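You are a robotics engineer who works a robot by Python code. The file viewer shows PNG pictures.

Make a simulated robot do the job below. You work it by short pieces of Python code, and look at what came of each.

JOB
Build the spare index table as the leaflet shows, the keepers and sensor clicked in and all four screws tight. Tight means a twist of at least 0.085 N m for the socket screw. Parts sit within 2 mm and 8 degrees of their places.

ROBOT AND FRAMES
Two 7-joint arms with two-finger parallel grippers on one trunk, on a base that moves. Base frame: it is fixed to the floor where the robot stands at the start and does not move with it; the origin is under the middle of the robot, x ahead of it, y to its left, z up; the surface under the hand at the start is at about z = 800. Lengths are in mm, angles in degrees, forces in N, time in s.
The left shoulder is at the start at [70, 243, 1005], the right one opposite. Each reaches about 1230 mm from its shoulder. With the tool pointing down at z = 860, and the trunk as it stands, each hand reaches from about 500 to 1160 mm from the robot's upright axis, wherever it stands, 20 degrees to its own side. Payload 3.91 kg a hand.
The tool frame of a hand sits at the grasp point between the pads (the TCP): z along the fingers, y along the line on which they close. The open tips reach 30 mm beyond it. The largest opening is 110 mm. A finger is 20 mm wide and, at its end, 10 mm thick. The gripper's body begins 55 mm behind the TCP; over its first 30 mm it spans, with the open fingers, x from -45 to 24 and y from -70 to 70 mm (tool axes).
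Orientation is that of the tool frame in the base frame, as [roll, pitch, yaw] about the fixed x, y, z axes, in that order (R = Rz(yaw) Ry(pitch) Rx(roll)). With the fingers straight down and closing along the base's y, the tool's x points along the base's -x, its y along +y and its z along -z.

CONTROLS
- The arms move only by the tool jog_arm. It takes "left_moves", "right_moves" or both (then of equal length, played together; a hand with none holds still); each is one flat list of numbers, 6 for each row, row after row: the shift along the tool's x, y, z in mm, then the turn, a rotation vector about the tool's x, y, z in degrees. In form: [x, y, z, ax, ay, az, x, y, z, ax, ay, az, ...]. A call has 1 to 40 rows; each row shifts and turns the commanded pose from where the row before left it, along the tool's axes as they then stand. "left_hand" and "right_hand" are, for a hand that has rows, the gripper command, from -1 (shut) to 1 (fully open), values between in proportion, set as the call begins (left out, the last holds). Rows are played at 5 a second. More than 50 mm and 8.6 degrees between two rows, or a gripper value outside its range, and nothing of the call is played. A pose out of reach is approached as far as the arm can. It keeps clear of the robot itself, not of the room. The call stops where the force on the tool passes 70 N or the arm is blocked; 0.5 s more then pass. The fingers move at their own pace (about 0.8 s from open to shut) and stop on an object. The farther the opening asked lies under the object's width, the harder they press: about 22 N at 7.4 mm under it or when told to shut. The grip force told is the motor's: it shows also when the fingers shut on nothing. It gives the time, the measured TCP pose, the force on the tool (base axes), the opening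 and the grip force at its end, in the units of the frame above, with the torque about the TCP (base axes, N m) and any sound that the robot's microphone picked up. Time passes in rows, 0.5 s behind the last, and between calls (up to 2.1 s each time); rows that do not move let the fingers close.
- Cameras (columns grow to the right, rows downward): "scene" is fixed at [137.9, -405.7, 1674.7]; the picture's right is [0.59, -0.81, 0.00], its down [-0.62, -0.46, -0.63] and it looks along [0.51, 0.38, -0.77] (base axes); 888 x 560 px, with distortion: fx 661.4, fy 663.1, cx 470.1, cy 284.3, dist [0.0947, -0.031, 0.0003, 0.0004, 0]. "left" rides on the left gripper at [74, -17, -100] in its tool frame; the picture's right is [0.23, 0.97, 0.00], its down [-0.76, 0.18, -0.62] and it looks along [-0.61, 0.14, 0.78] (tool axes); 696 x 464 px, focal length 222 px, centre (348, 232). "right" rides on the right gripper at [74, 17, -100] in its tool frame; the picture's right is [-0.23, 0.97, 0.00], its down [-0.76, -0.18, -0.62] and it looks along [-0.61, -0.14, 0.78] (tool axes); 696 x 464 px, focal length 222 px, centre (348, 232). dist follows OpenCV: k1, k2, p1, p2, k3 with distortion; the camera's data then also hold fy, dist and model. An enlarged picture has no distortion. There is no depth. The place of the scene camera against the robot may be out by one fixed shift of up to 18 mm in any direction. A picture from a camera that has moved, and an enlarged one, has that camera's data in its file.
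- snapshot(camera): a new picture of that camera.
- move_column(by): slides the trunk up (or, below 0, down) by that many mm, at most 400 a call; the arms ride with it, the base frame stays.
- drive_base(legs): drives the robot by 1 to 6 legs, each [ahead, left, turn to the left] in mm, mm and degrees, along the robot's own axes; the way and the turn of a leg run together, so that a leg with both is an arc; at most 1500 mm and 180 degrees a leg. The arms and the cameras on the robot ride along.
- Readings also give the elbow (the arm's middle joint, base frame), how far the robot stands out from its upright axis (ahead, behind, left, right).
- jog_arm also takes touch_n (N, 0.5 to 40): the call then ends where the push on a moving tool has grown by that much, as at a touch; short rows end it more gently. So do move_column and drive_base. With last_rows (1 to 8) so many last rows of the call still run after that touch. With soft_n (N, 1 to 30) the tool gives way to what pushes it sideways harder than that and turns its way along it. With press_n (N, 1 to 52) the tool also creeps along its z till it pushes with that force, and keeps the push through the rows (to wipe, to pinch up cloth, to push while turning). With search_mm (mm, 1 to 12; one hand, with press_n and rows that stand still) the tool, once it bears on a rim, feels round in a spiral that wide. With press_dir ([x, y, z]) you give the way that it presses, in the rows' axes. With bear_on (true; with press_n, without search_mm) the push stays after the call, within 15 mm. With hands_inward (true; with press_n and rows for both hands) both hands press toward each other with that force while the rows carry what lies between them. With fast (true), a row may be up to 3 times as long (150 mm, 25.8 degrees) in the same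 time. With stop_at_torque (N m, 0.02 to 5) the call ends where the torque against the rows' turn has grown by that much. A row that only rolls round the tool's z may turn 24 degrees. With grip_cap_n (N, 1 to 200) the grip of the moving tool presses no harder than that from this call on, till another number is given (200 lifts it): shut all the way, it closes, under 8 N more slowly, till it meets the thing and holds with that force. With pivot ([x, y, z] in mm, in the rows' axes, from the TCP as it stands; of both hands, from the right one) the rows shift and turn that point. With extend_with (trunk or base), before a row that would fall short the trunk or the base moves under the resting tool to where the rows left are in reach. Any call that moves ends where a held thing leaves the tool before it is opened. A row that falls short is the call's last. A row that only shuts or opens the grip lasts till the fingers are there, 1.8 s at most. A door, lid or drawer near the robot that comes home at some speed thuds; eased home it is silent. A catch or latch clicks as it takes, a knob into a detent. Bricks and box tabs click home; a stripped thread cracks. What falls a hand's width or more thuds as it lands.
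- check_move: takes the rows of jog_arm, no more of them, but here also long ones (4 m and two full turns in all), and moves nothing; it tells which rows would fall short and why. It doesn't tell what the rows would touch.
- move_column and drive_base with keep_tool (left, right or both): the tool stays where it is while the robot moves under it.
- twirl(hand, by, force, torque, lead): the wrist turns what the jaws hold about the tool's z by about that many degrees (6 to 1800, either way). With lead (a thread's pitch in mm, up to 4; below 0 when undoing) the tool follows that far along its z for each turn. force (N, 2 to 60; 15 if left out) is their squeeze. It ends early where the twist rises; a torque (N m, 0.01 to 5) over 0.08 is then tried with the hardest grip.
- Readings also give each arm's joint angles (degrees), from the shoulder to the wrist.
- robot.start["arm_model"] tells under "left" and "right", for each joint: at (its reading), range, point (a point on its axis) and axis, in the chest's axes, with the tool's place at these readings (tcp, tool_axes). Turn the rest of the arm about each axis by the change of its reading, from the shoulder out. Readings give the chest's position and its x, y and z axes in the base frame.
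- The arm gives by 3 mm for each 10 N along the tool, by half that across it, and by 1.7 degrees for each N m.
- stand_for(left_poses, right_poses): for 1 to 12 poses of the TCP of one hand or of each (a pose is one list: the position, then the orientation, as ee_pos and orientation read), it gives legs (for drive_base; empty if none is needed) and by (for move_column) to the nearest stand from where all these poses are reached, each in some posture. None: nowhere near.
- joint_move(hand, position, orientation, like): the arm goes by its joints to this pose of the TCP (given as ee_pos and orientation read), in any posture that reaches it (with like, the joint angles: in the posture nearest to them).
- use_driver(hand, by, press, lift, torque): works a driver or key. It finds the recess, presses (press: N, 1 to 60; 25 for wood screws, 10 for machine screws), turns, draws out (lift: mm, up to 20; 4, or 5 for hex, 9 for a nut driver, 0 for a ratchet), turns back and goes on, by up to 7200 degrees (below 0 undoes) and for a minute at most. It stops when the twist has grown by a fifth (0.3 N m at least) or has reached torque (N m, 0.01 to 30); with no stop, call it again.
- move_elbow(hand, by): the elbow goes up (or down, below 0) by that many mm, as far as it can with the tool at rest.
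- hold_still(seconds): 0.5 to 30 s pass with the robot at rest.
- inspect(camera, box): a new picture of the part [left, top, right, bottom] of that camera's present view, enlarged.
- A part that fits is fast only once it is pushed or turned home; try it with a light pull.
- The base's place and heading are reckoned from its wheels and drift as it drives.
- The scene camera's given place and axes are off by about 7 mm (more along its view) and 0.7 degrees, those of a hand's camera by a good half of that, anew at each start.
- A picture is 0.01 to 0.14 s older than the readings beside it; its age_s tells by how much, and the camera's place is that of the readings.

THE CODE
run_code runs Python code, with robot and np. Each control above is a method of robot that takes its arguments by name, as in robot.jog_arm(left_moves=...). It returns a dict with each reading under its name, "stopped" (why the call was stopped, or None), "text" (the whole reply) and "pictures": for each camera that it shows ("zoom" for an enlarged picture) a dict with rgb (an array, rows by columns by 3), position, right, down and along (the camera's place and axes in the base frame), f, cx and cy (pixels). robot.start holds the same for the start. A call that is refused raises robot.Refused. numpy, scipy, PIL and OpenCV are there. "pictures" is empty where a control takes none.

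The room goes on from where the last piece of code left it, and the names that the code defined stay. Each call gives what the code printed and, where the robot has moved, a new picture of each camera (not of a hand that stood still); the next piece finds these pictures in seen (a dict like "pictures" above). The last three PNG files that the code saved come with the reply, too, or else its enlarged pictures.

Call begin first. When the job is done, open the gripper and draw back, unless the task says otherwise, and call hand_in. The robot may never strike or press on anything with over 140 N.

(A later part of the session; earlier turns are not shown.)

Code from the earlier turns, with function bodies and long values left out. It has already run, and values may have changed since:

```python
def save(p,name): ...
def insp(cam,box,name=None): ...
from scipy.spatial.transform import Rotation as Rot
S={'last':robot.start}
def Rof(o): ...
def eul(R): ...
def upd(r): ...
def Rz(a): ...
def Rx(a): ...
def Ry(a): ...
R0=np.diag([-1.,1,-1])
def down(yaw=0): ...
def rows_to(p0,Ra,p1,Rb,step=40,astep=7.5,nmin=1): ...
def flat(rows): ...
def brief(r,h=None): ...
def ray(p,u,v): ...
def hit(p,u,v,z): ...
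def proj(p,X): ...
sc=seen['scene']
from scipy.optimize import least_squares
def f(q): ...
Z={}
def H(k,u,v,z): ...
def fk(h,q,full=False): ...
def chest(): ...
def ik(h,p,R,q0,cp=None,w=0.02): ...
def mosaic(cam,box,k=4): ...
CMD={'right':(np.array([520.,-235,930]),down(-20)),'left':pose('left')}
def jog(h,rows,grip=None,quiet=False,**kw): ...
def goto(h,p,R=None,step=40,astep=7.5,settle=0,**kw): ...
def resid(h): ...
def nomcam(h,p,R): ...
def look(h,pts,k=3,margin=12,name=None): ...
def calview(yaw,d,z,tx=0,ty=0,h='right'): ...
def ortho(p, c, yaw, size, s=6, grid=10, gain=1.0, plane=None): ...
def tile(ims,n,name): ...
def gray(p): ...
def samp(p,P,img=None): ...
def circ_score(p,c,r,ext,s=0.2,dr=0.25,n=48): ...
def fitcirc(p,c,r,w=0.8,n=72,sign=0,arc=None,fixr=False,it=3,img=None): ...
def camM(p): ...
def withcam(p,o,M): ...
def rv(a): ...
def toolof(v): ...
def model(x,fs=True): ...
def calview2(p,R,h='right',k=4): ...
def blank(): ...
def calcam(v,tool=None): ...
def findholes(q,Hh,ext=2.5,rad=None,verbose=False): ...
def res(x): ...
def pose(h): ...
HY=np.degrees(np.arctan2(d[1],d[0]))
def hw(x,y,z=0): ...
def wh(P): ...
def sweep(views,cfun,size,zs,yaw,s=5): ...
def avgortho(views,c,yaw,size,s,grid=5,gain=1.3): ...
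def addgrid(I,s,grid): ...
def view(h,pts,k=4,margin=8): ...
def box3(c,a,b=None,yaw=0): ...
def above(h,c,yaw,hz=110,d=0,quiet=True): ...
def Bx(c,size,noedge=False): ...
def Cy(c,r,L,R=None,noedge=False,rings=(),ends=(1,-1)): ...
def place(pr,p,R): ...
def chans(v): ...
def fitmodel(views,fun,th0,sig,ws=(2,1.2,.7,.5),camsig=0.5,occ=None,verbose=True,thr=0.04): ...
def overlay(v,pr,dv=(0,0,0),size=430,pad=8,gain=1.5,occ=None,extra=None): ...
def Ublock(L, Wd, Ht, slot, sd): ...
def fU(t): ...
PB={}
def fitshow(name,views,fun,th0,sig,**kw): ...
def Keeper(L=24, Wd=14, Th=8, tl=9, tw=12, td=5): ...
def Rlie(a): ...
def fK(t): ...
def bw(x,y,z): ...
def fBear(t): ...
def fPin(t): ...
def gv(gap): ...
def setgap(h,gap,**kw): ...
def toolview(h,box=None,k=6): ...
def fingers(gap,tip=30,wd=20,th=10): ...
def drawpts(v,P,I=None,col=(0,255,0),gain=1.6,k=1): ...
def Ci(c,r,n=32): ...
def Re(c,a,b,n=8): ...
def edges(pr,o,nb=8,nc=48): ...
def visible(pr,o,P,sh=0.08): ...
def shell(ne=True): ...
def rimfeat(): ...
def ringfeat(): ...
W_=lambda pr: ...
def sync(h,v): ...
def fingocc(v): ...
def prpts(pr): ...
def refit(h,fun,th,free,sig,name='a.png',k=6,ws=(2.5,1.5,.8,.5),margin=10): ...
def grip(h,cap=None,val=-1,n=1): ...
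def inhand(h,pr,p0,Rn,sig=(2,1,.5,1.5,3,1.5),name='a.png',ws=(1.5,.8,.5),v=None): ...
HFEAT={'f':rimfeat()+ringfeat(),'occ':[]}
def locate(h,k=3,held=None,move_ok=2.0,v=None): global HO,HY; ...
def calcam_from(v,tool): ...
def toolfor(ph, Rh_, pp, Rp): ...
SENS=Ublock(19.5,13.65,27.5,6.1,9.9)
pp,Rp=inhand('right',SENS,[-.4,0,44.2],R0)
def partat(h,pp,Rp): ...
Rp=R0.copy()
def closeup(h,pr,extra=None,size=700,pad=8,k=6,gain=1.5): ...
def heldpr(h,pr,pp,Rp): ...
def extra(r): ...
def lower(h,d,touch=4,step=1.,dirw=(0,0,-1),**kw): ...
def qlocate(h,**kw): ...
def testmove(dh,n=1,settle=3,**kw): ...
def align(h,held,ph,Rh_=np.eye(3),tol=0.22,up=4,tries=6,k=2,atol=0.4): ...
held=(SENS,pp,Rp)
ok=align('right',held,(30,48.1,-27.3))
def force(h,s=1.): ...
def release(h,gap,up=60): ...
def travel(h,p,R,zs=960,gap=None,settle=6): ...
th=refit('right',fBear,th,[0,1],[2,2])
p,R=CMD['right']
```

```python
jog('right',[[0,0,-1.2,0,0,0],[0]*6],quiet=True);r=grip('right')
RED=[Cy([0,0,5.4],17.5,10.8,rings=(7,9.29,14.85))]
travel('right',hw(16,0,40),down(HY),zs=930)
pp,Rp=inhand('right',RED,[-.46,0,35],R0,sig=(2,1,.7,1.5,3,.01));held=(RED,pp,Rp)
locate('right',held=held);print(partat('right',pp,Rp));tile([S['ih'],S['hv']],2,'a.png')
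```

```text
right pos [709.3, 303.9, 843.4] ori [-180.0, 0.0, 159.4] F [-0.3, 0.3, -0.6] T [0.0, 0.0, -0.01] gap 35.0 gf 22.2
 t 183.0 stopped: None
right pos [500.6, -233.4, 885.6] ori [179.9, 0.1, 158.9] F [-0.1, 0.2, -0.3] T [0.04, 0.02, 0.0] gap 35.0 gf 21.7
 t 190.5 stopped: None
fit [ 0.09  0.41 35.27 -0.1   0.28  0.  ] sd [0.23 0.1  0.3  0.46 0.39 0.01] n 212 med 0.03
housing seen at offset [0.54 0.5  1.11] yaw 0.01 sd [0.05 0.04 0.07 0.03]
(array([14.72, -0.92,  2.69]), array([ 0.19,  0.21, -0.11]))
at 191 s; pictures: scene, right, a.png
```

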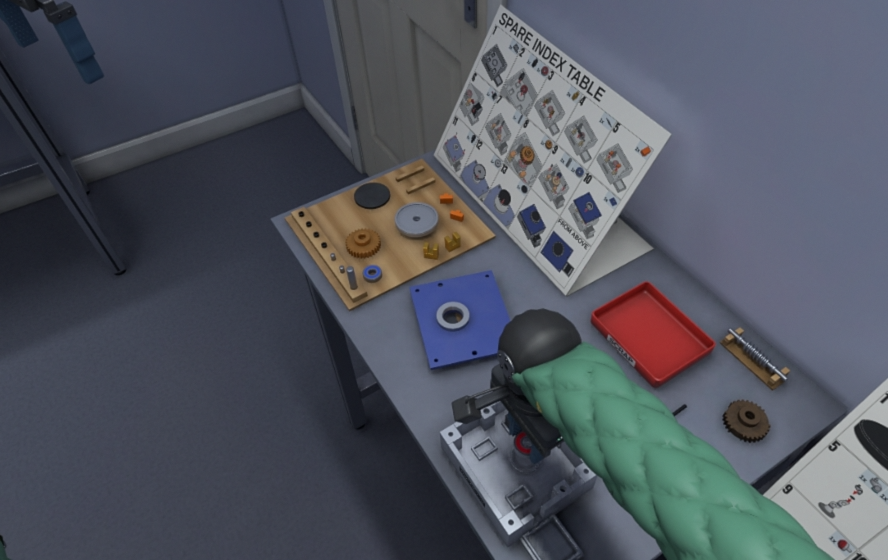

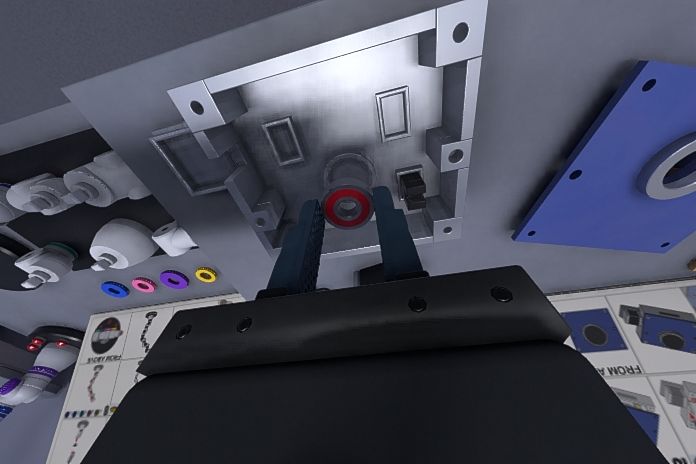

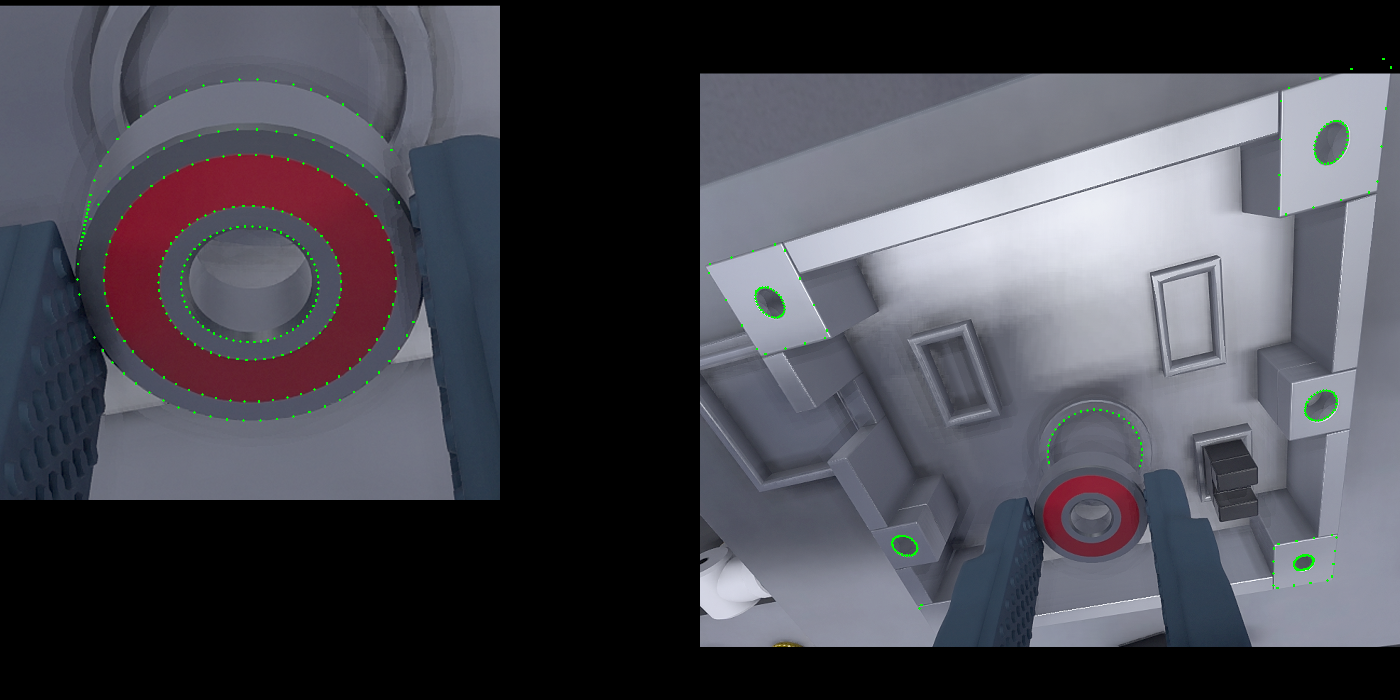

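```python
Rp=R0.copy();held=(RED,pp,Rp)
HFEAT['f']=rimfeat();HFEAT['occ']=[Bx([30,48,-21],[20,14,28],True)]
def approach(h,held,ph,Rh_=np.eye(3),dz=2,k=2):
    pr,pp,Rp=held
    r=goto(h,*toolfor(np.array(ph)+[0,0,dz],Rh_,pp,Rp),step=5,touch_n=4,settle=3,quiet=True)
    if r['stopped']: print('approach stopped');brief(r,h)
    qlocate(h,held=held,k=k);print('  at',partat(h,pp,Rp));return not r['stopped']
def insert(h,held,ph,zrim,zend,Rh_=np.eye(3),touch=4,tol=.22,k=2):
    pr,pp,Rp=held
    if not approach(h,held,(ph[0],ph[1],zrim+1.7),Rh_,k=k): return False
    if not align(h,held,(ph[0],ph[1],zrim+1.7),Rh_,tol=tol,k=k): return False
    r=lower(h,partat(h,pp,Rp)[0][2]-zend+1.5,touch);qlocate(h,held=held,k=k);a=partat(h,pp,Rp);print('  end',a);return a[0][2]<zend+.7
ok=insert('right',held,(16,0),-32.3,-35.25);print(ok)
closeup('right',heldpr('right',*held)).save('a.png')
```

```text
at (array([ 15.99,  -0.01, -28.8 ]), array([ 0.07, -0.06, -0.12]))
  align 0 [-0.26 -0.08  0.22] [ 0.1  -0.08 -0.11]
  align 1 [ 0.16 -0.05  0.15] [-0.17  0.16  0.14]
right pos [501.0, -232.7, 847.3] ori [-179.9, -0.1, 159.2] F [-0.4, 0.1, 0.1] T [0.0, 0.0, -0.03] gap 35.0 gf 22.2
 t 198.4 stopped: stopped in row 7 (right hand): the force on the tool changed by as much as was asked; the commanded pose now lies on the row's line, as far along as the tool got
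  >> stopped in row 7 (right hand): the force on the tool changed by as much as was asked; the commanded pose now lies on the row's line, as far along as the tool got
  end (array([ 15.6 ,   0.43, -35.83]), array([-0.12,  0.13,  0.14]))
True
at 198 s; pictures: scene, right, a.png
```

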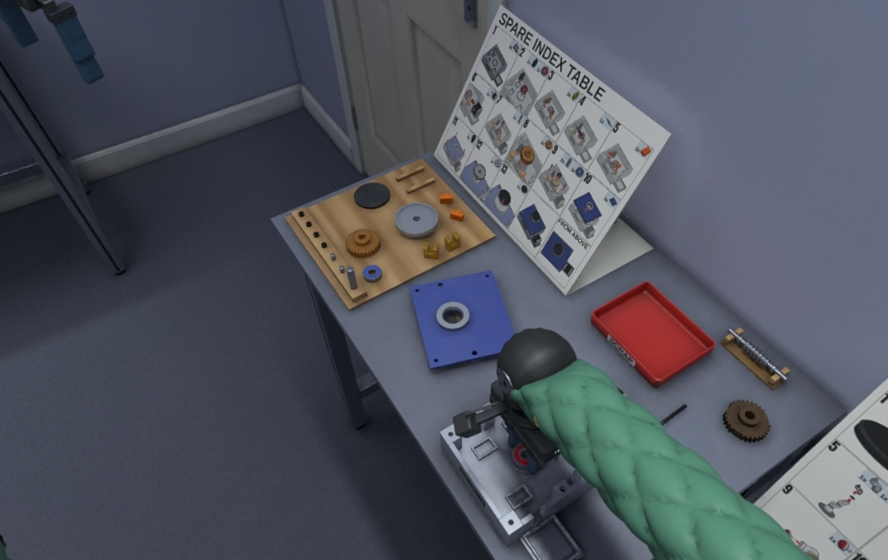

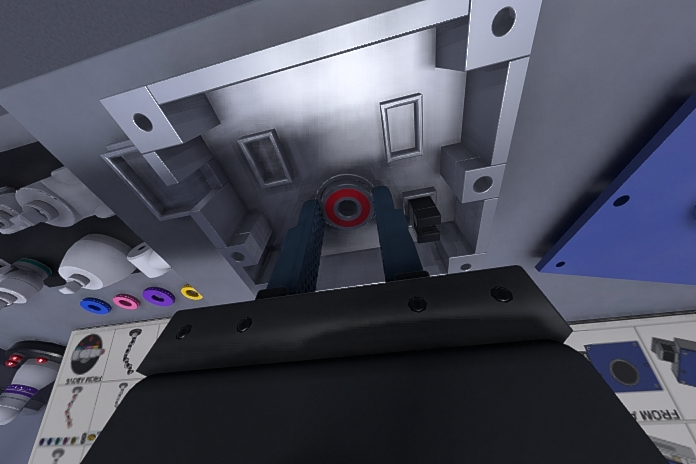

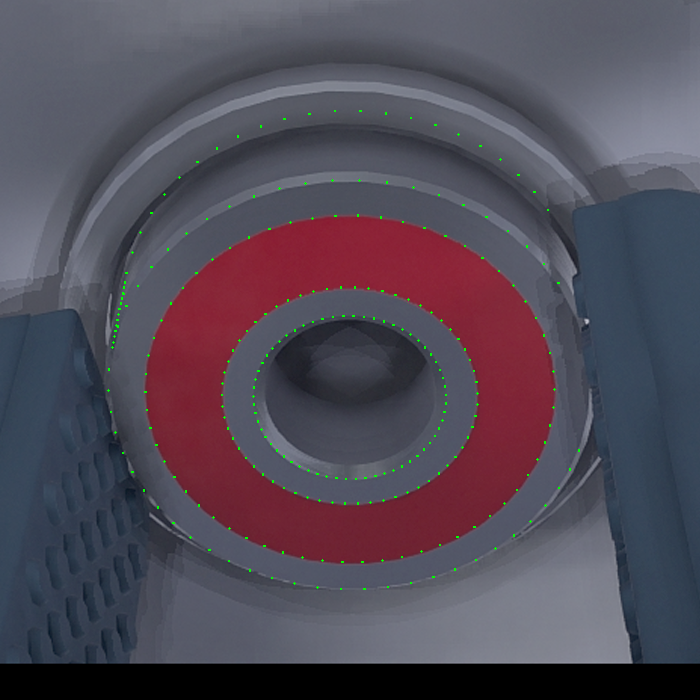

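```python
release('right',43)
def pick(h,fun,th,free,sig,yawf,ztcp,gap,hover=30,zs=950):
    th=np.array(th,float)
    travel(h,[th[0],th[1],ztcp+hover],down(yawf(th)),gap=gap,zs=zs)
    th=refit(h,fun,th,free,sig,name=None)
    r=goto(h,[th[0],th[1],ztcp],down(yawf(th)),step=5,touch_n=4,settle=2)
    th=refit(h,fun,th,free,sig);p,R=CMD[h];S['pin']=R.T@(th[:3]-p);print('in tool',S['pin'])
    return th,(not r['stopped'])
th=PB['sa1'].copy();th[2]=808.5
th,ok=pick('right',fU,th,[0,1,3],[2,2,5],lambda t:t[3],851.5,26)
SAD=Ublock(23.6,13.7,25.8,9,13.8)
if ok and np.abs(S['pin'][:2]).max()<2:
    r=grip('right');travel('right',hw(-24,40,50),down(HY),zs=930)
    pp,Rp=inhand('right',SAD,[S['pin'][0],.4,S['pin'][2]],R0);held=(SAD,pp,Rp)
    locate('right',held=held);print(partat('right',pp,Rp));tile([S['ih'],S['hv']],2,'a.png')
```

```text
right pos [501.2, -233.0, 847.0] ori [-179.8, -0.2, 159.2] F [0.1, -0.8, -0.3] T [0.03, 0.0, 0.04] gap 42.7 gf 0.0
 t 199.0 stopped: None
right pos [719.6, 97.5, 881.5] ori [179.9, 0.1, 116.5] F [1.1, -0.1, 0.0] T [-0.02, -0.02, 0.02] gap 26.0 gf 0.1
 t 206.2 stopped: None
fit [719.79  96.1  -63.44] sd [0.04 0.06 0.23] n 201 med 0.10
right pos [719.7, 98.2, 851.9] ori [-179.7, -0.4, 116.6] F [-0.4, -0.1, -0.8] T [0.0, 0.01, -0.01] gap 26.0 gf 0.0
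 t 208.2 stopped: None
fit [719.84  96.03 -63.43] sd [0.04 0.06 0.22] n 201 med 0.09
in tool [-0.82 -0.6  43.31]
right pos [721.2, 98.5, 850.4] ori [-179.7, -0.2, 116.5] F [0.0, -0.3, -0.2] T [0.02, 0.02, 0.03] gap 13.5 gf 22.3
 t 209.4 stopped: None
right pos [479.2, -180.3, 898.5] ori [-179.8, 0.3, 158.9] F [-0.1, -0.3, 0.1] T [0.01, 0.0, 0.01] gap 13.5 gf 22.3
 t 214.5 stopped: None
fit [-0.8   0.1  42.93  0.14  1.03  0.36] sd [0.23 0.22 0.41 0.55 0.36 0.75] n 84 med 0.08
housing seen at offset [ 0.43 -0.02  0.65] yaw 0.07 sd [0.06 0.07 0.1  0.03]
(array([-23.89,  39.85,   6.8 ]), array([-0.33,  0.79, -0.63]))
at 215 s; pictures: scene, right, a.png
```

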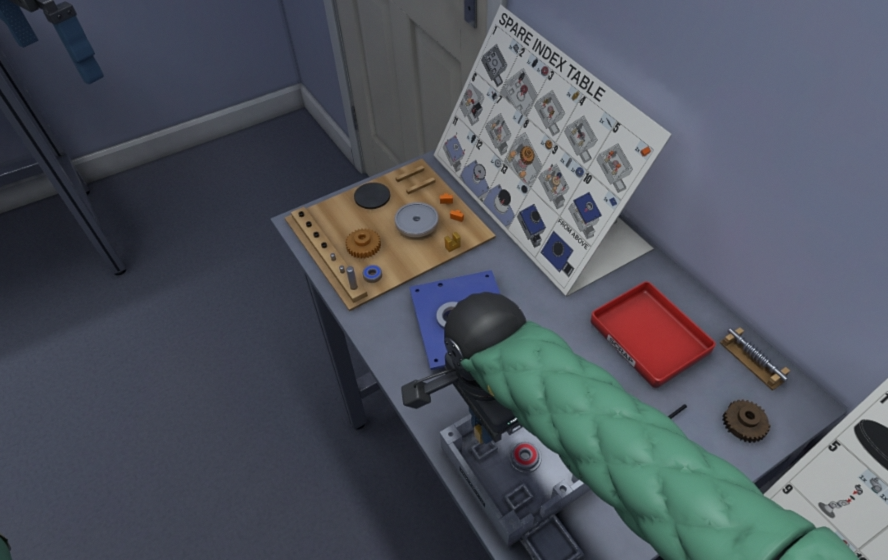

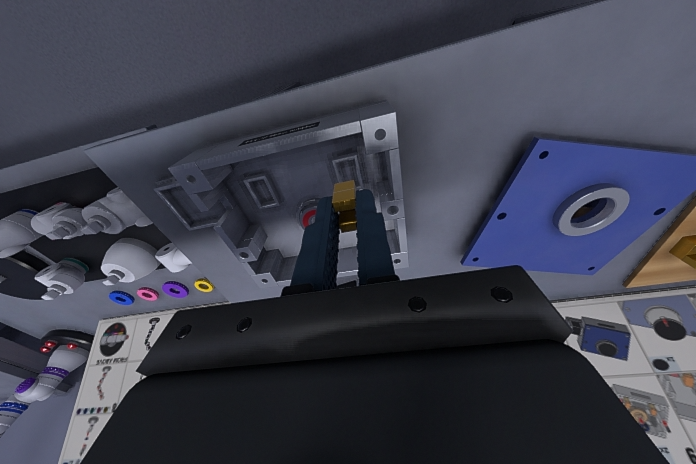

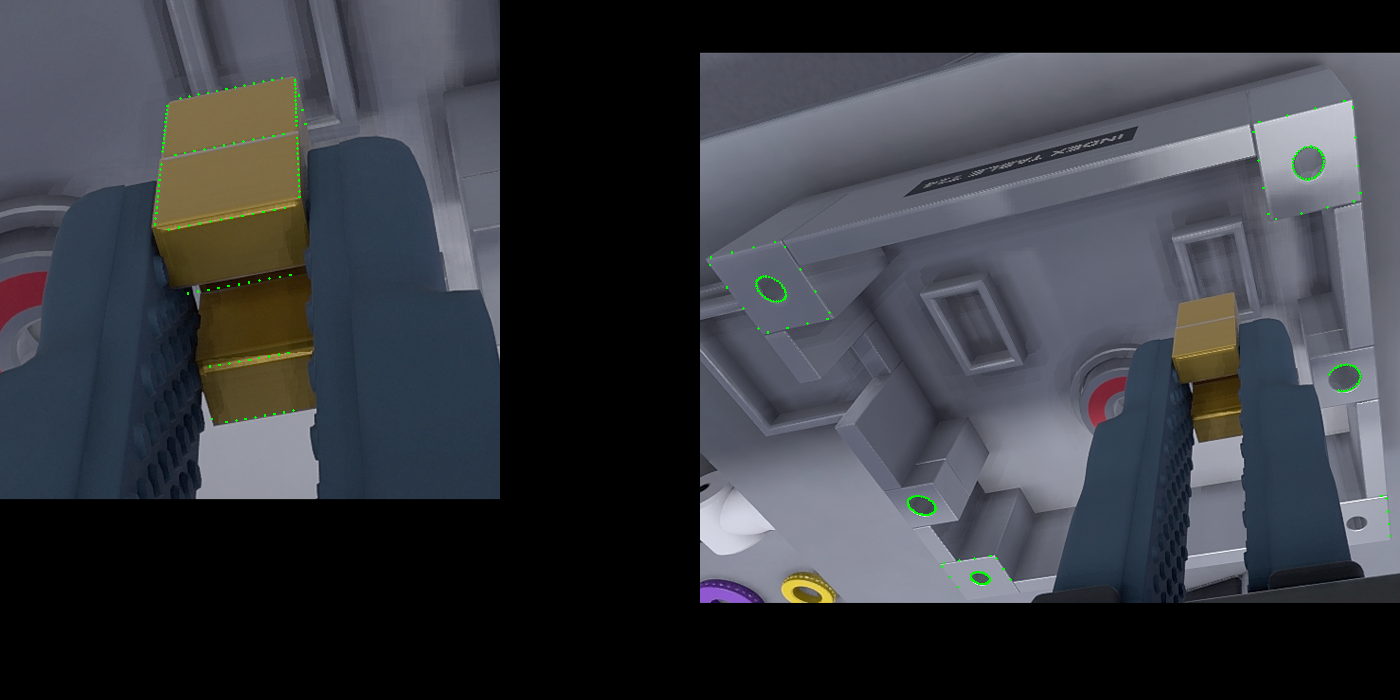

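```python
pp,Rp=inhand('right',SAD,[S['pin'][0],.3,S['pin'][2]],R0,sig=(2,1,.5,.2,.3,.2),v=S['tv']);Rp=R0.copy();held=(SAD,pp,Rp)
ok=insert('right',held,(-24,40),-29.2,-35.25);print(ok)
closeup('right',heldpr('right',*held)).save('a.png')
```

```text
fit [-0.97  0.14 42.76 -0.    0.14  0.02] sd [0.23 0.12 0.38 0.19 0.26 0.19] n 91 med 0.12
  at (array([-24.33,  39.99, -24.84]), array([ 0.49,  0.1 , -0.27]))
  align 0 [0.03 0.29 0.2 ] [-0.29 -0.07  0.22]
  align 1 [ 0.08 -0.58 -0.03] [-0.22 -0.04  0.25]
  align 2 [0.13 0.46 0.41] [ 0.39  0.11 -0.26]
  align 3 [ 0.11 -0.04 -0.37] [-0.14 -0.08  0.03]
right pos [479.1, -181.4, 856.6] ori [-179.8, 0.1, 159.0] F [-0.3, -0.7, 0.6] T [0.01, 0.0, 0.0] gap 13.5 gf 21.8
 t 226.6 stopped: stopped in row 9 (right hand): the force on the tool changed by as much as was asked; the commanded pose now lies on the row's line, as far along as the tool got
  >> stopped in row 9 (right hand): the force on the tool changed by as much as was asked; the commanded pose now lies on the row's line, as far along as the tool got
  end (array([-23.96,  40.33, -35.57]), array([-0.21, -0.04, -0.02]))
True
at 227 s; pictures: scene, right, a.png
```

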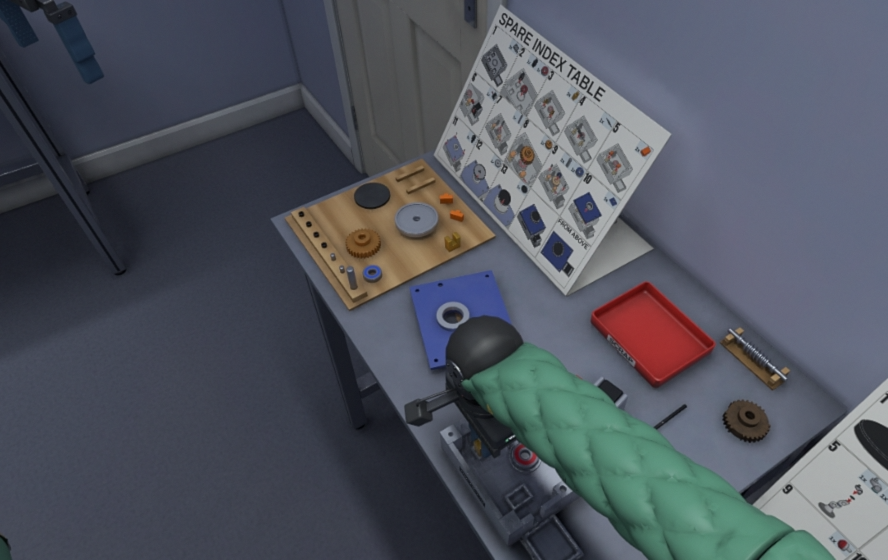

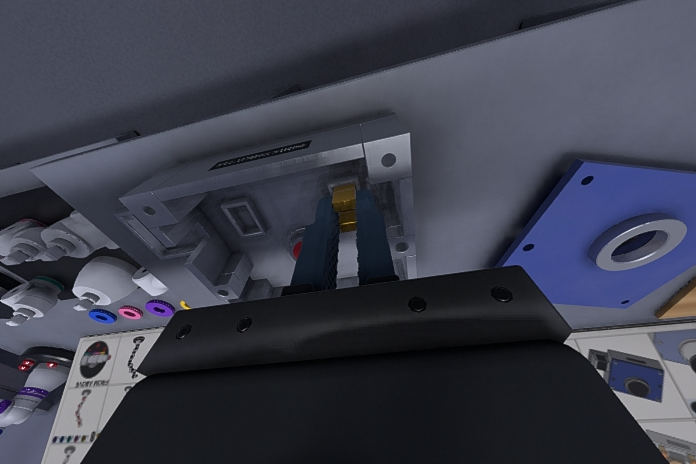

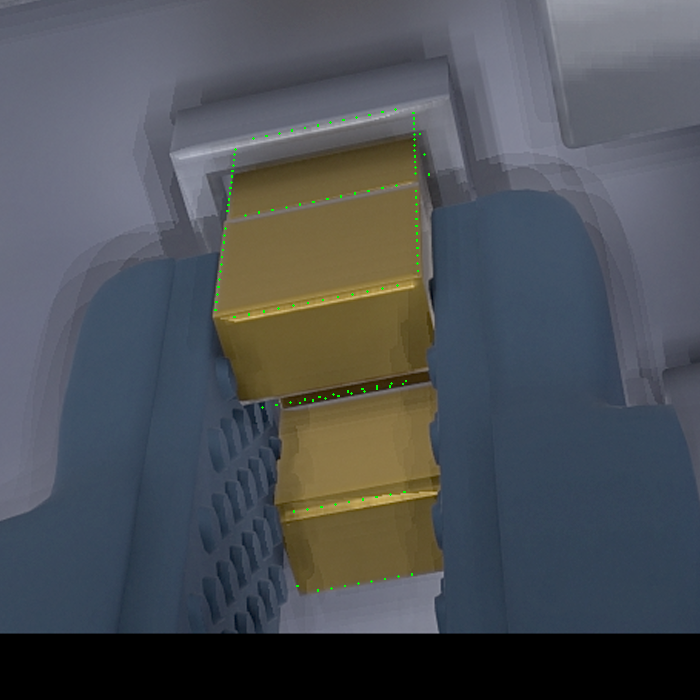

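```python
def align(h,held,ph,Rh_=np.eye(3),tol=0.22,up=4,tries=7,k=2,atol=0.6):
    pr,pp,Rp=held
    for i in range(tries+1):
        p0,Ra=CMD[h];e=wh(p0+Ra@pp)-np.array(ph);er=np.degrees(Rot.from_matrix(Rz(HY).T@Ra@Rp@Rh_.T).as_rotvec())
        print('  align',i,e,er)
        if i and np.abs(e[:2]).max()<tol and np.abs(er).max()<atol: return True
        if i==tries: return False
        pt,Rt=toolfor(ph,Rh_,pp,Rp)
        if np.abs(er).max()<atol*.8: Rt=Ra;pt=p0-Rz(HY)@e*(1 if i<2 else .75)
        mid=pt+[0,0,up];rows=rows_to(p0,Ra,mid,Rt,5,3)+[[0]*6]+rows_to(mid,Rt,pt,Rt,1.5)+[[0]*6]*3
        r=jog(h,rows,quiet=True,touch_n=6)
        qlocate(h,held=held,k=k)
        if r['stopped']: print('align stopped',r['stopped'][:60],r[h+'_contact_force'],partat(h,pp,Rp));return False
release('right',22)
th=PB['sa2'].copy();th[2]=808.5
th,ok=pick('right',fU,th,[0,1,3],[2,2,5],lambda t:t[3],851.5,26)
if ok and np.abs(S['pin'][:2]).max()<2:
    r=grip('right');travel('right',hw(-24,-40,50),down(HY),zs=930)
    pp,Rp=inhand('right',SAD,[S['pin'][0],.3,S['pin'][2]],R0,sig=(2,1,.5,.2,.3,.2));Rp=R0.copy();held=(SAD,pp,Rp)
    locate('right',held=held);print(partat('right',pp,Rp))
    ok=insert('right',held,(-24,-40),-29.2,-35.25);print(ok)
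    tile([S['ih'],closeup('right',heldpr('right',*held))],2,'a.png')
```

```text
right pos [479.4, -181.5, 856.4] ori [-179.8, 0.0, 159.0] F [-0.5, 0.2, -0.7] T [0.0, -0.02, -0.02] gap 22.6 gf 0.2
 t 227.1 stopped: None
right pos [757.0, 80.1, 883.1] ori [179.9, 0.0, 159.5] F [1.2, -0.3, 0.6] T [-0.03, 0.01, 0.0] gap 25.7 gf 0.0
 t 234.8 stopped: None
fit [757.5   78.75 -20.81] sd [0.06 0.05 0.24] n 201 med 0.11
right pos [756.2, 79.5, 851.2] ori [180.0, 0.1, 159.1] F [-0.4, -0.7, -0.5] T [0.01, 0.03, 0.04] gap 25.7 gf 0.0
 t 236.8 stopped: None
fit [758.35  78.77 -20.68] sd [0.06 0.04 0.23] n 200 med 0.10
in tool [-1.01  0.42 42.98]
right pos [755.4, 79.7, 852.3] ori [-179.9, 0.0, 159.1] F [0.0, 0.1, -0.3] T [0.0, 0.01, 0.0] gap 13.3 gf 22.1
 t 237.4 stopped: None
right pos [452.5, -255.7, 896.0] ori [-179.9, 0.0, 159.1] F [0.5, 0.5, 0.0] T [0.0, -0.01, 0.0] gap 13.3 gf 22.4
 t 243.7 stopped: None
fit [-1.05  0.33 42.89 -0.03  0.13  0.02] sd [0.22 0.11 0.37 0.19 0.27 0.19] n 91 med 0.07
housing seen at offset [ 0.06 -0.98  0.24] yaw 0.05 sd [0.06 0.04 0.09 0.03]
(array([-22.78, -38.74,   6.48]), array([-0.11, -0.05, -0.  ]))
  at (array([-24.06, -40.34, -25.51]), array([-0.04,  0.04,  0.04]))
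  align 0 [-0.06 -0.34  1.99] [-0.04  0.04  0.04]
  align 1 [ 0.29 -0.44  0.22] [-0.09 -0.02  0.01]
  align 2 [ 0.19 -0.21 -0.1 ] [-0.09 -0.02  0.01]
right pos [449.7, -256.9, 855.6] ori [180.0, 0.0, 159.1] F [0.0, 0.4, 3.8] T [0.01, 0.0, 0.02] gap 13.3 gf 22.0
 t 251.7 stopped: None
  end (array([-24.35, -40.25, -34.81]), array([-0.05,  0.09,  0.04]))
True
at 252 s; pictures: scene, right, a.png
```

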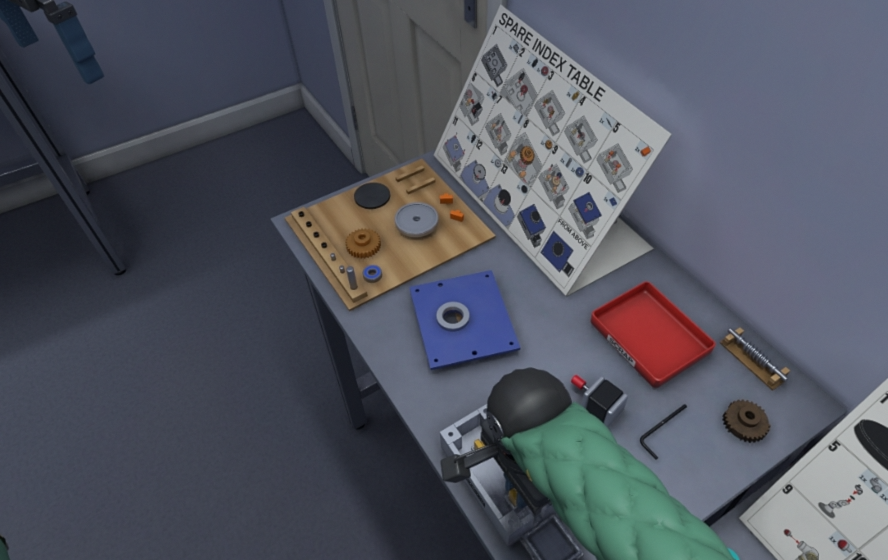

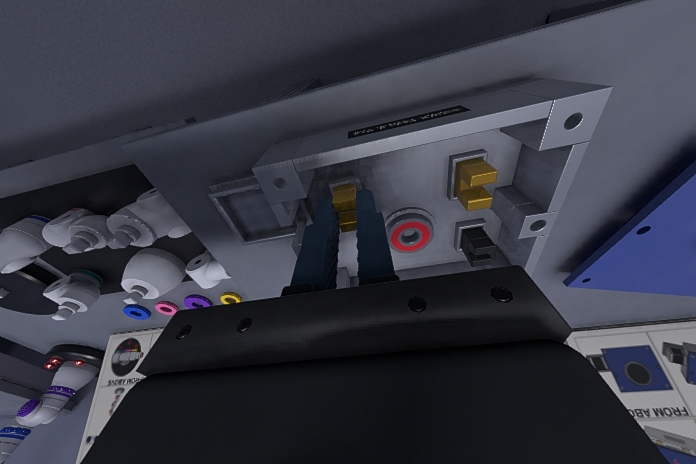

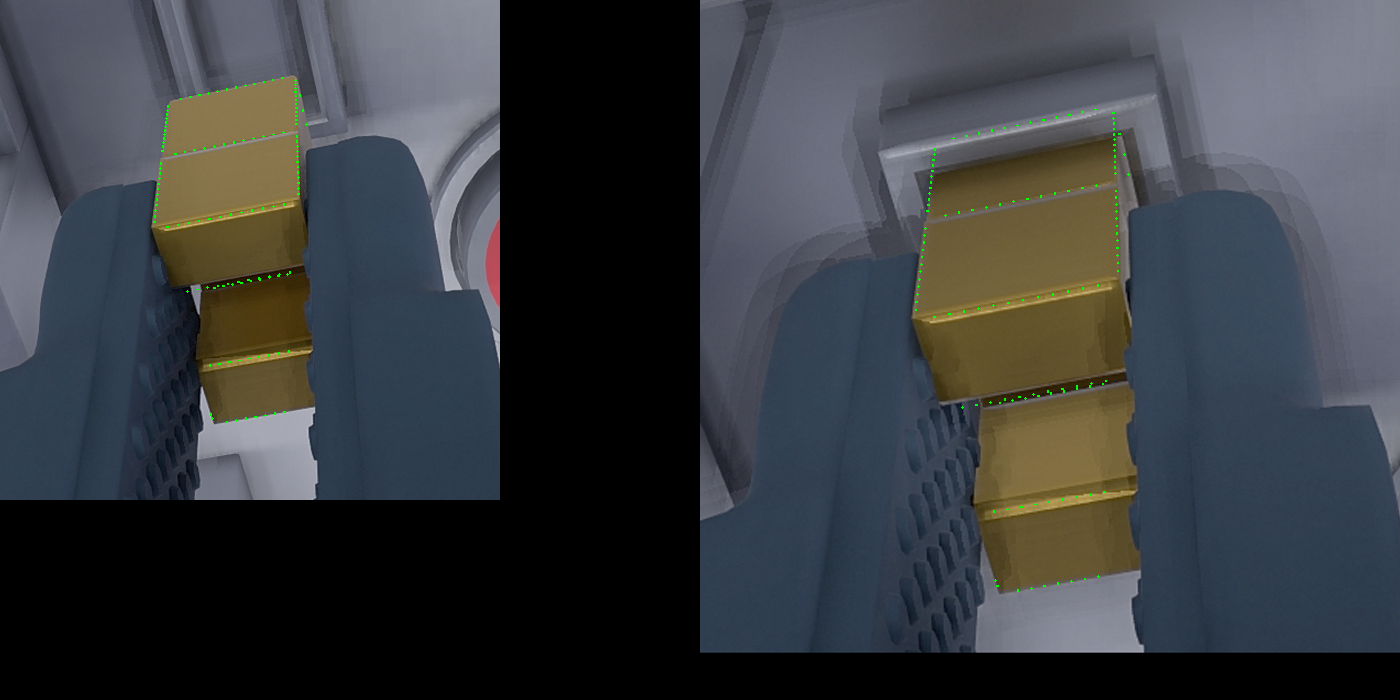

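```python
release('right',22)
HFEAT['occ']+=[Bx([-24,s*40,-22],[24,14,26],True) for s in(-1,1)]+[Cy([16,0,-30],17.6,10,noedge=True)]
n=Rz(-21)[:,0]
for uv in [(302,108),(350,172)]: P=hit(sc,*uv,0);print('floor line',P,P@n)
for uv in [(846,412),(700,283)]: P=hit(sc,*uv,798);print('table edge',P,P@n)
print('worm',np.array([850,-421,0])@n)
travel('right',[740,-390,960],down(HY),gap=60,zs=960)
WV=[view('right',box3([843,-428,820],70,90,-21),6)]
save(WV[0],'a.png')
z=insp('scene',[280,60,430,200],'b.png')
```

```text
right pos [449.5, -256.4, 855.2] ori [179.9, 0.0, 159.1] F [-0.3, 0.8, -1.0] T [0.02, 0.02, 0.02] gap 22.4 gf 0.1
 t 253.2 stopped: None
floor line [1590.64 1520.43    0.  ] 940.1154552687412
floor line [1417.37 1095.91    0.  ] 930.4922956062683
table edge [ 846.66 -558.73  798.  ] 990.6600241408402
table edge [ 950.51 -293.56  798.  ] 992.5754185215108
worm 944.416269281193
right pos [739.1, -387.2, 957.4] ori [179.9, 0.0, 159.1] F [0.9, -0.5, -0.4] T [0.01, 0.02, 0.02] gap 59.6 gf 0.1
 t 258.8 stopped: None
at 259 s; pictures: scene, right, a.png, b.png
```

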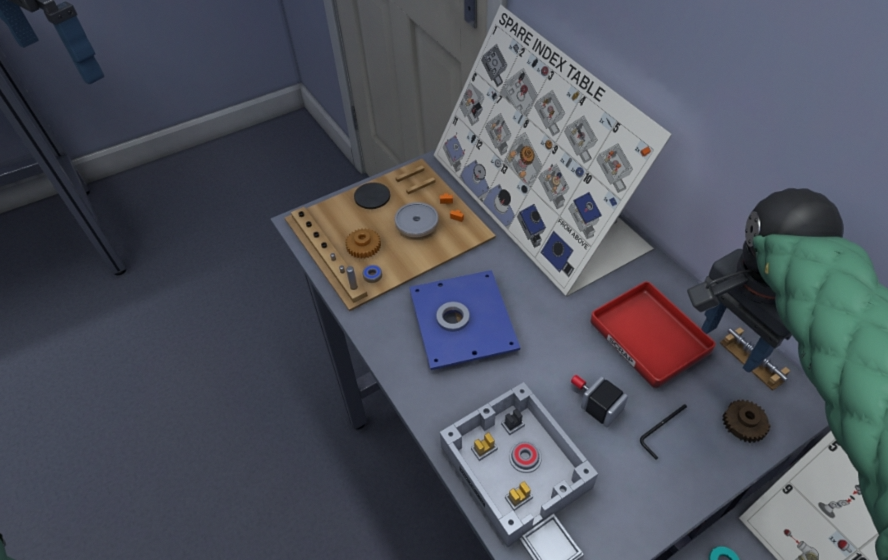

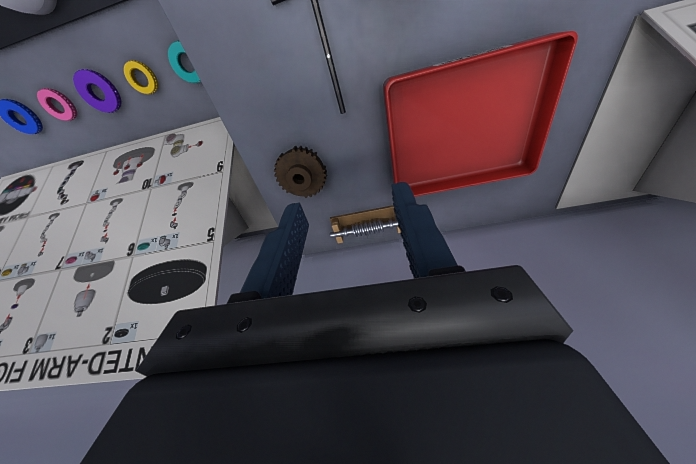

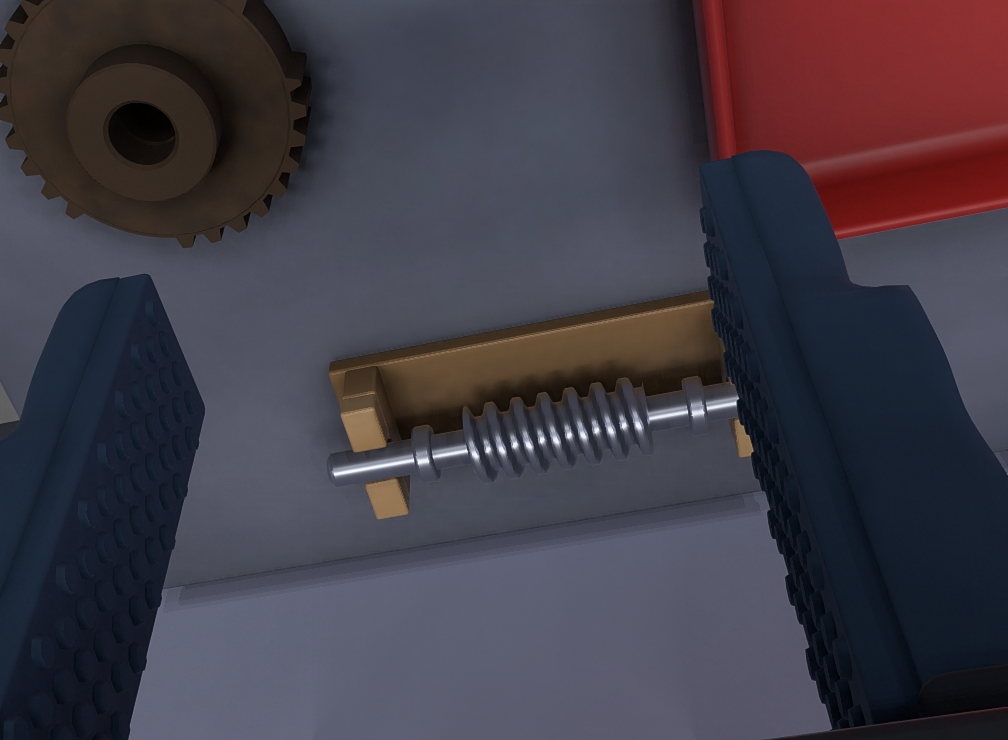

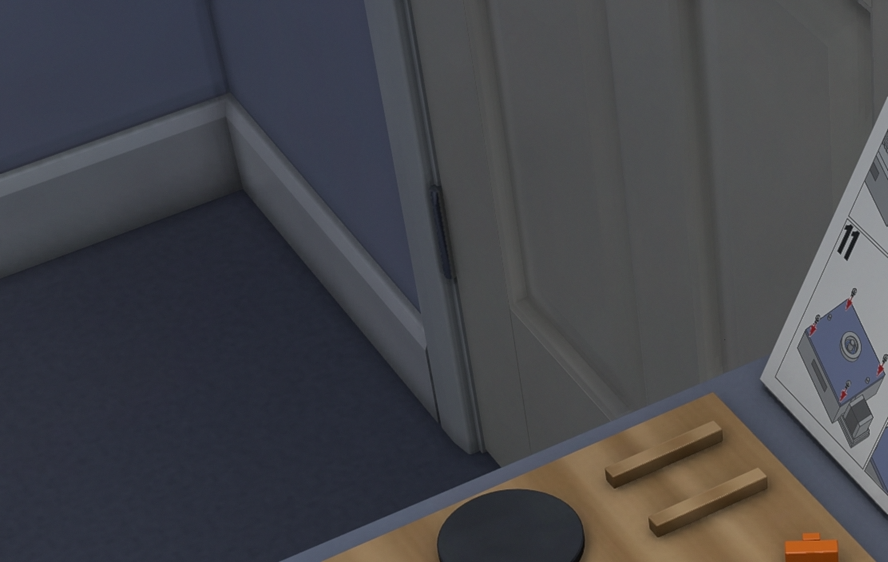

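```python
zwall=z
SO=[('h',(226.5,176),hw(-59,69)),('h',(451,41.5),hw(59,69)),('h',(650,289),hw(59,-69)),('h',(415,447.5),hw(-59,-69)),('h',(338.5,103.5),hw(0,71)),('h',(578,343.5),hw(20,-71)),('h',(461,246),hw(16,0,-32.3)),
('b1',(371,153),[709.5,302.5,818.8]),('b1',(156,198),[653,336.6,826]),('b1',(288,380),[621.9,252.2,826]),('b2',(423,111),[848.6,195.8,836]),('b3',(485,306),[627.3,149.7,818.3]),('b2',(421,459),[720.1,97,834.5]),('b2',(537,410),[757.9,79.2,834.5])]
def scam(v,t=None):
    t=SCAL if t is None else t;o,M=camM(v);return withcam(v,o+t[:3],rv(t[3:])@M)
f=lambda t:np.r_[np.ravel([proj(scam(Z[k],t),P)-uv for k,uv,P in SO]),t[:3]/20,t[3:]/1.5]
s=least_squares(f,np.zeros(6),loss='soft_l1');SCAL=s.x;print(SCAL,s.fun[:-6].round(1))
zw=scam(zwall)
for uv in [(243,190),(437,420),(471,453),(499,467)]:
    for zz in (0,4): P=hit(zw,*uv,zz);print('floor line',P,P@n)
sc2=scam(sc)
for uv in [(846,412),(700,283)]: P=hit(sc2,*uv,804);print('table edge',P,P@n)
for uv in [(170,587),(755,492)]: P=hit(WV[0],*uv,804);print('table edge hand',P,P@n)
print('corner of table',hit(sc2,271,218,804),hit(sc2,490,559,804))
zm=scam(Z['m'])
def tri(obs):
    A=np.zeros((3,3));b=np.zeros(3)
    for v,uv in obs:
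        o,d=ray(v,*uv);M=np.eye(3)-np.outer(d,d);A+=M;b+=M@o
    P=np.linalg.solve(A,b);return P,[np.linalg.norm(np.cross(P-ray(v,*uv)[0],ray(v,*uv)[1])).round(2) for v,uv in obs]
P,e=tri([(zm,(792,240)),(WV[0],(331,469))]);print('worm end',P,e,P@n)
```

```text
[  5.48   1.61 -12.43   0.04   0.13  -0.41] [ 0.3 -0.5  0.7  0.8 -0.1  0.2 -0.2 -0.8  0.7  0.5 -0.2  0.1 -0.4 -0.9  0.8  1.6 -0.3 -0.4 -0.2 -0.1  0.8 -3.5 -1.6  1.1 -0.7 -0.9  0.3  1.2]
floor line [1604.72 1491.47    0.  ] 963.6417778272253
floor line [1601.21 1486.91    4.  ] 961.9935728514617
floor line [1456.03 1091.79    0.  ] 968.0624266273129
floor line [1452.87 1088.19    4.  ] 966.4035840219574
floor line [1440.   1035.13    0.  ] 973.4013375305113
floor line [1436.88 1031.67    4.  ] 971.729647635271
floor line [1440.61 1001.36   -0.  ] 986.066254811088
floor line [1437.48  997.98    4.  ] 984.3640886882754
table edge [ 832.87 -558.05  804.  ] 977.5411855325638
table edge [ 936.13 -299.7   804.  ] 981.3520205677461
table edge hand [ 840.8  -541.06  804.  ] 978.8510785548167
table edge hand [ 895.38 -398.19  804.  ] 978.606833258587
corner of table [625.6  390.86 804.  ] [ 370.33 -268.45  804.  ]
worm end [ 821.31 -472.18  821.79] [np.float64(0.55), np.float64(0.55)] 935.9732628010852
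at 259 s; pictures: none, as the robot has not moved
```

```python
wc=np.array([821.3,-472.2,821.8])+Rz(-20)[:,1]*52
R=down(HY)@Ry(-15)
print(R[:,2])
r=goto('right',wc-R[:,2]*75-n*25,R,settle=6,grip=1);print(CMD['right'][0]@n)
WV.append(view('right',box3(wc,25,60,-21),6))
Rw=down(HY-90)@Rx(-27);print(Rw[:,2]@n)
p1=wc-Rw[:,2]*110
r=goto('right',p1-n*40,R,quiet=True,grip=gv(40));r=goto('right',p1-n*40,Rw,quiet=True);r=goto('right',p1,Rw,settle=6,touch_n=5)
WV.append(view('right',box3(wc,25,60,-21),6))
tile([ortho(v,wc,-21,(50,130),10,5,gain=1.4) for v in WV[1:]+[zm]],1,'a.png')
```

```text
[ 0.24 -0.09 -0.97]
right pos [795.9, -405.0, 891.5] ori [179.8, 14.9, 159.0] F [-0.4, 0.2, 0.2] T [0.02, -0.02, -0.02] gap 109.5 gf 0.0
 t 260.7 stopped: None
890.6519972664125
0.45399048275071313
right pos [791.7, -402.8, 917.3] ori [153.3, -0.2, 68.9] F [-0.4, -0.2, 0.1] T [-0.01, 0.01, 0.0] gap 40.4 gf 0.1
 t 268.5 stopped: None
at 269 s; pictures: scene, right, a.png
```

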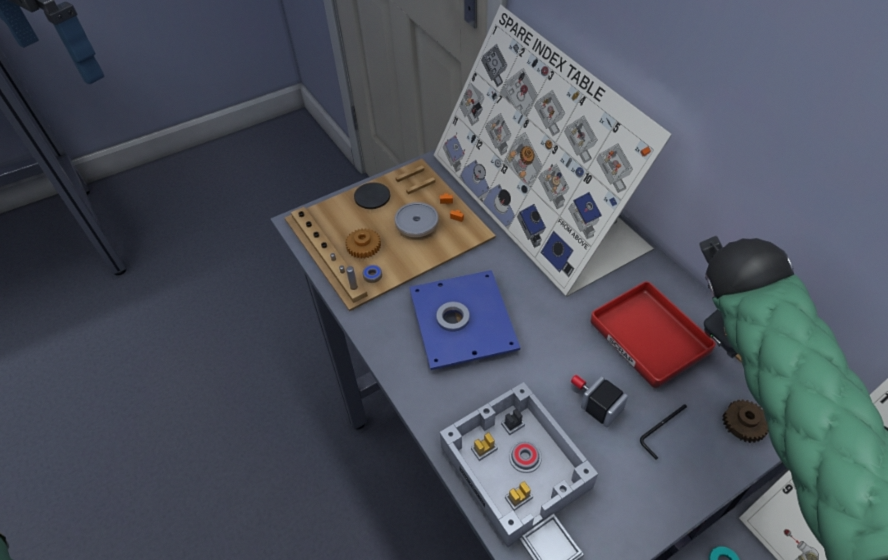

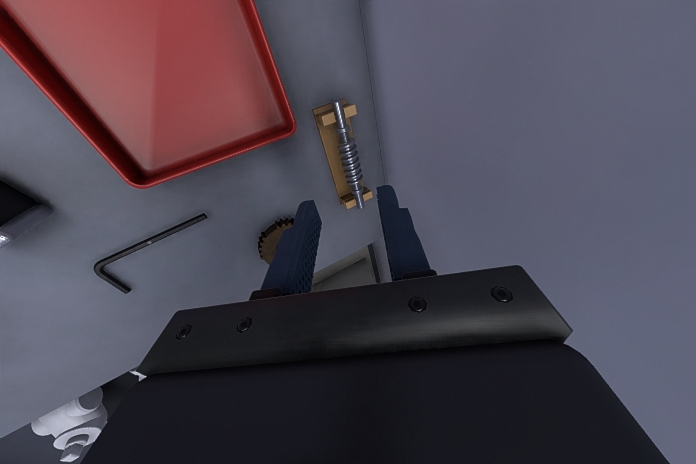

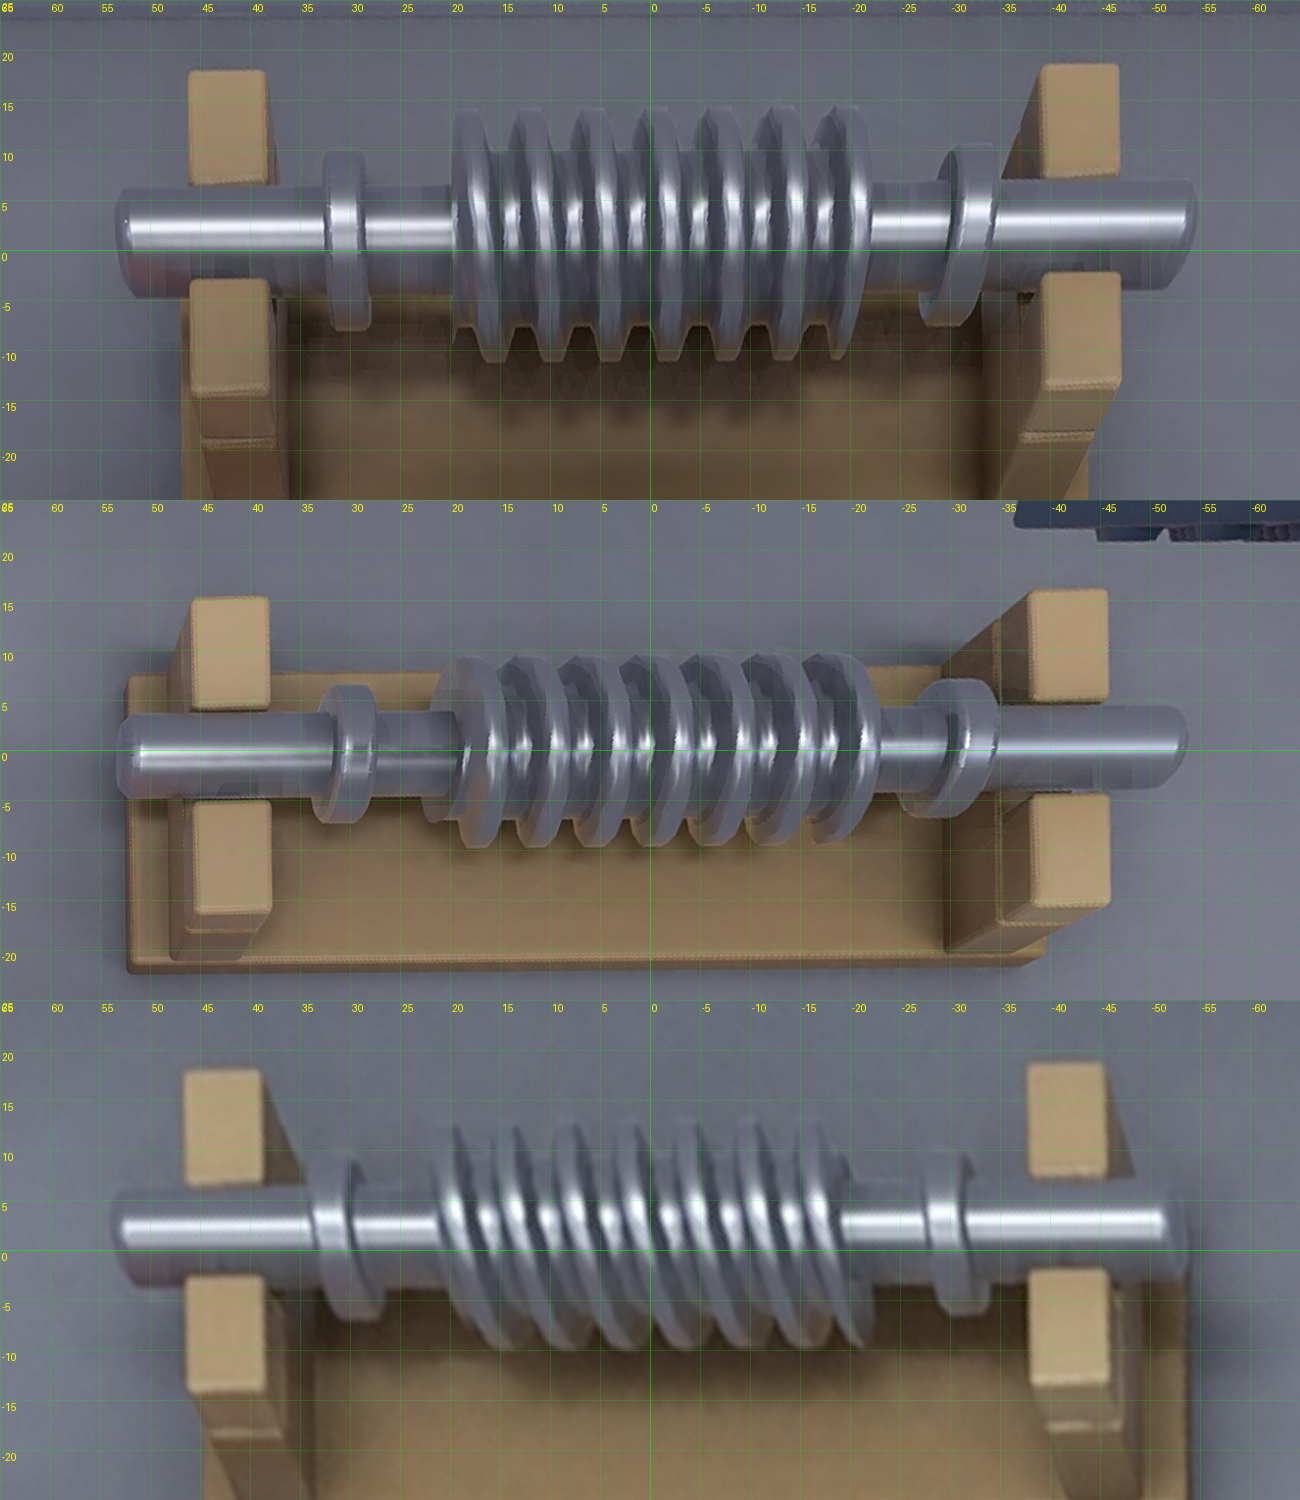

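```python
RY=Rx(-90)  # cylinder axis along local y
def Worm(L=105,c=30.4,ct=4,cr=6.5,r=4,R_=9.4):
    return [Cy([0,0,0],r,L,RY),Cy([0,0,0],R_,41,RY,noedge=True)]+[Cy([0,s*c,0],cr,ct,RY) for s in(-1,1)]+[Cy([0,s*y,0],r+.001,6,RY,ends=()) for s in(-1,1) for y in(25,37,48)]
def fW(t): return place(Worm(*t[4:9]),t[:3],Rz(t[3]))
ims=[];th=fitshow('worm',WV[:3],fW,np.r_[wc+[0,0,1],-20.7,105,30.4,4,6.5,4],[2,2,3,2,2,1,1,1,.3],occ=fingocc)
tile([overlay(v,fW(th),dv,size=700,pad=3) for v,dv in zip(WV[1:],S['dv'][1:])],2,'a.png');print(S['dv'])
```

```text
worm fit [ 839.11 -422.99  822.16  -20.5   103.51   30.16    3.87    6.33    3.95] sd [0.55 0.45 0.86 0.04 0.46 0.13 0.06 0.05 0.03] n 823 med 0.10
[[ 0.05 -0.19  0.  ]
 [ 0.12  0.36 -0.72]
 [-0.17 -0.19  0.73]]
at 269 s; pictures: a.png
```

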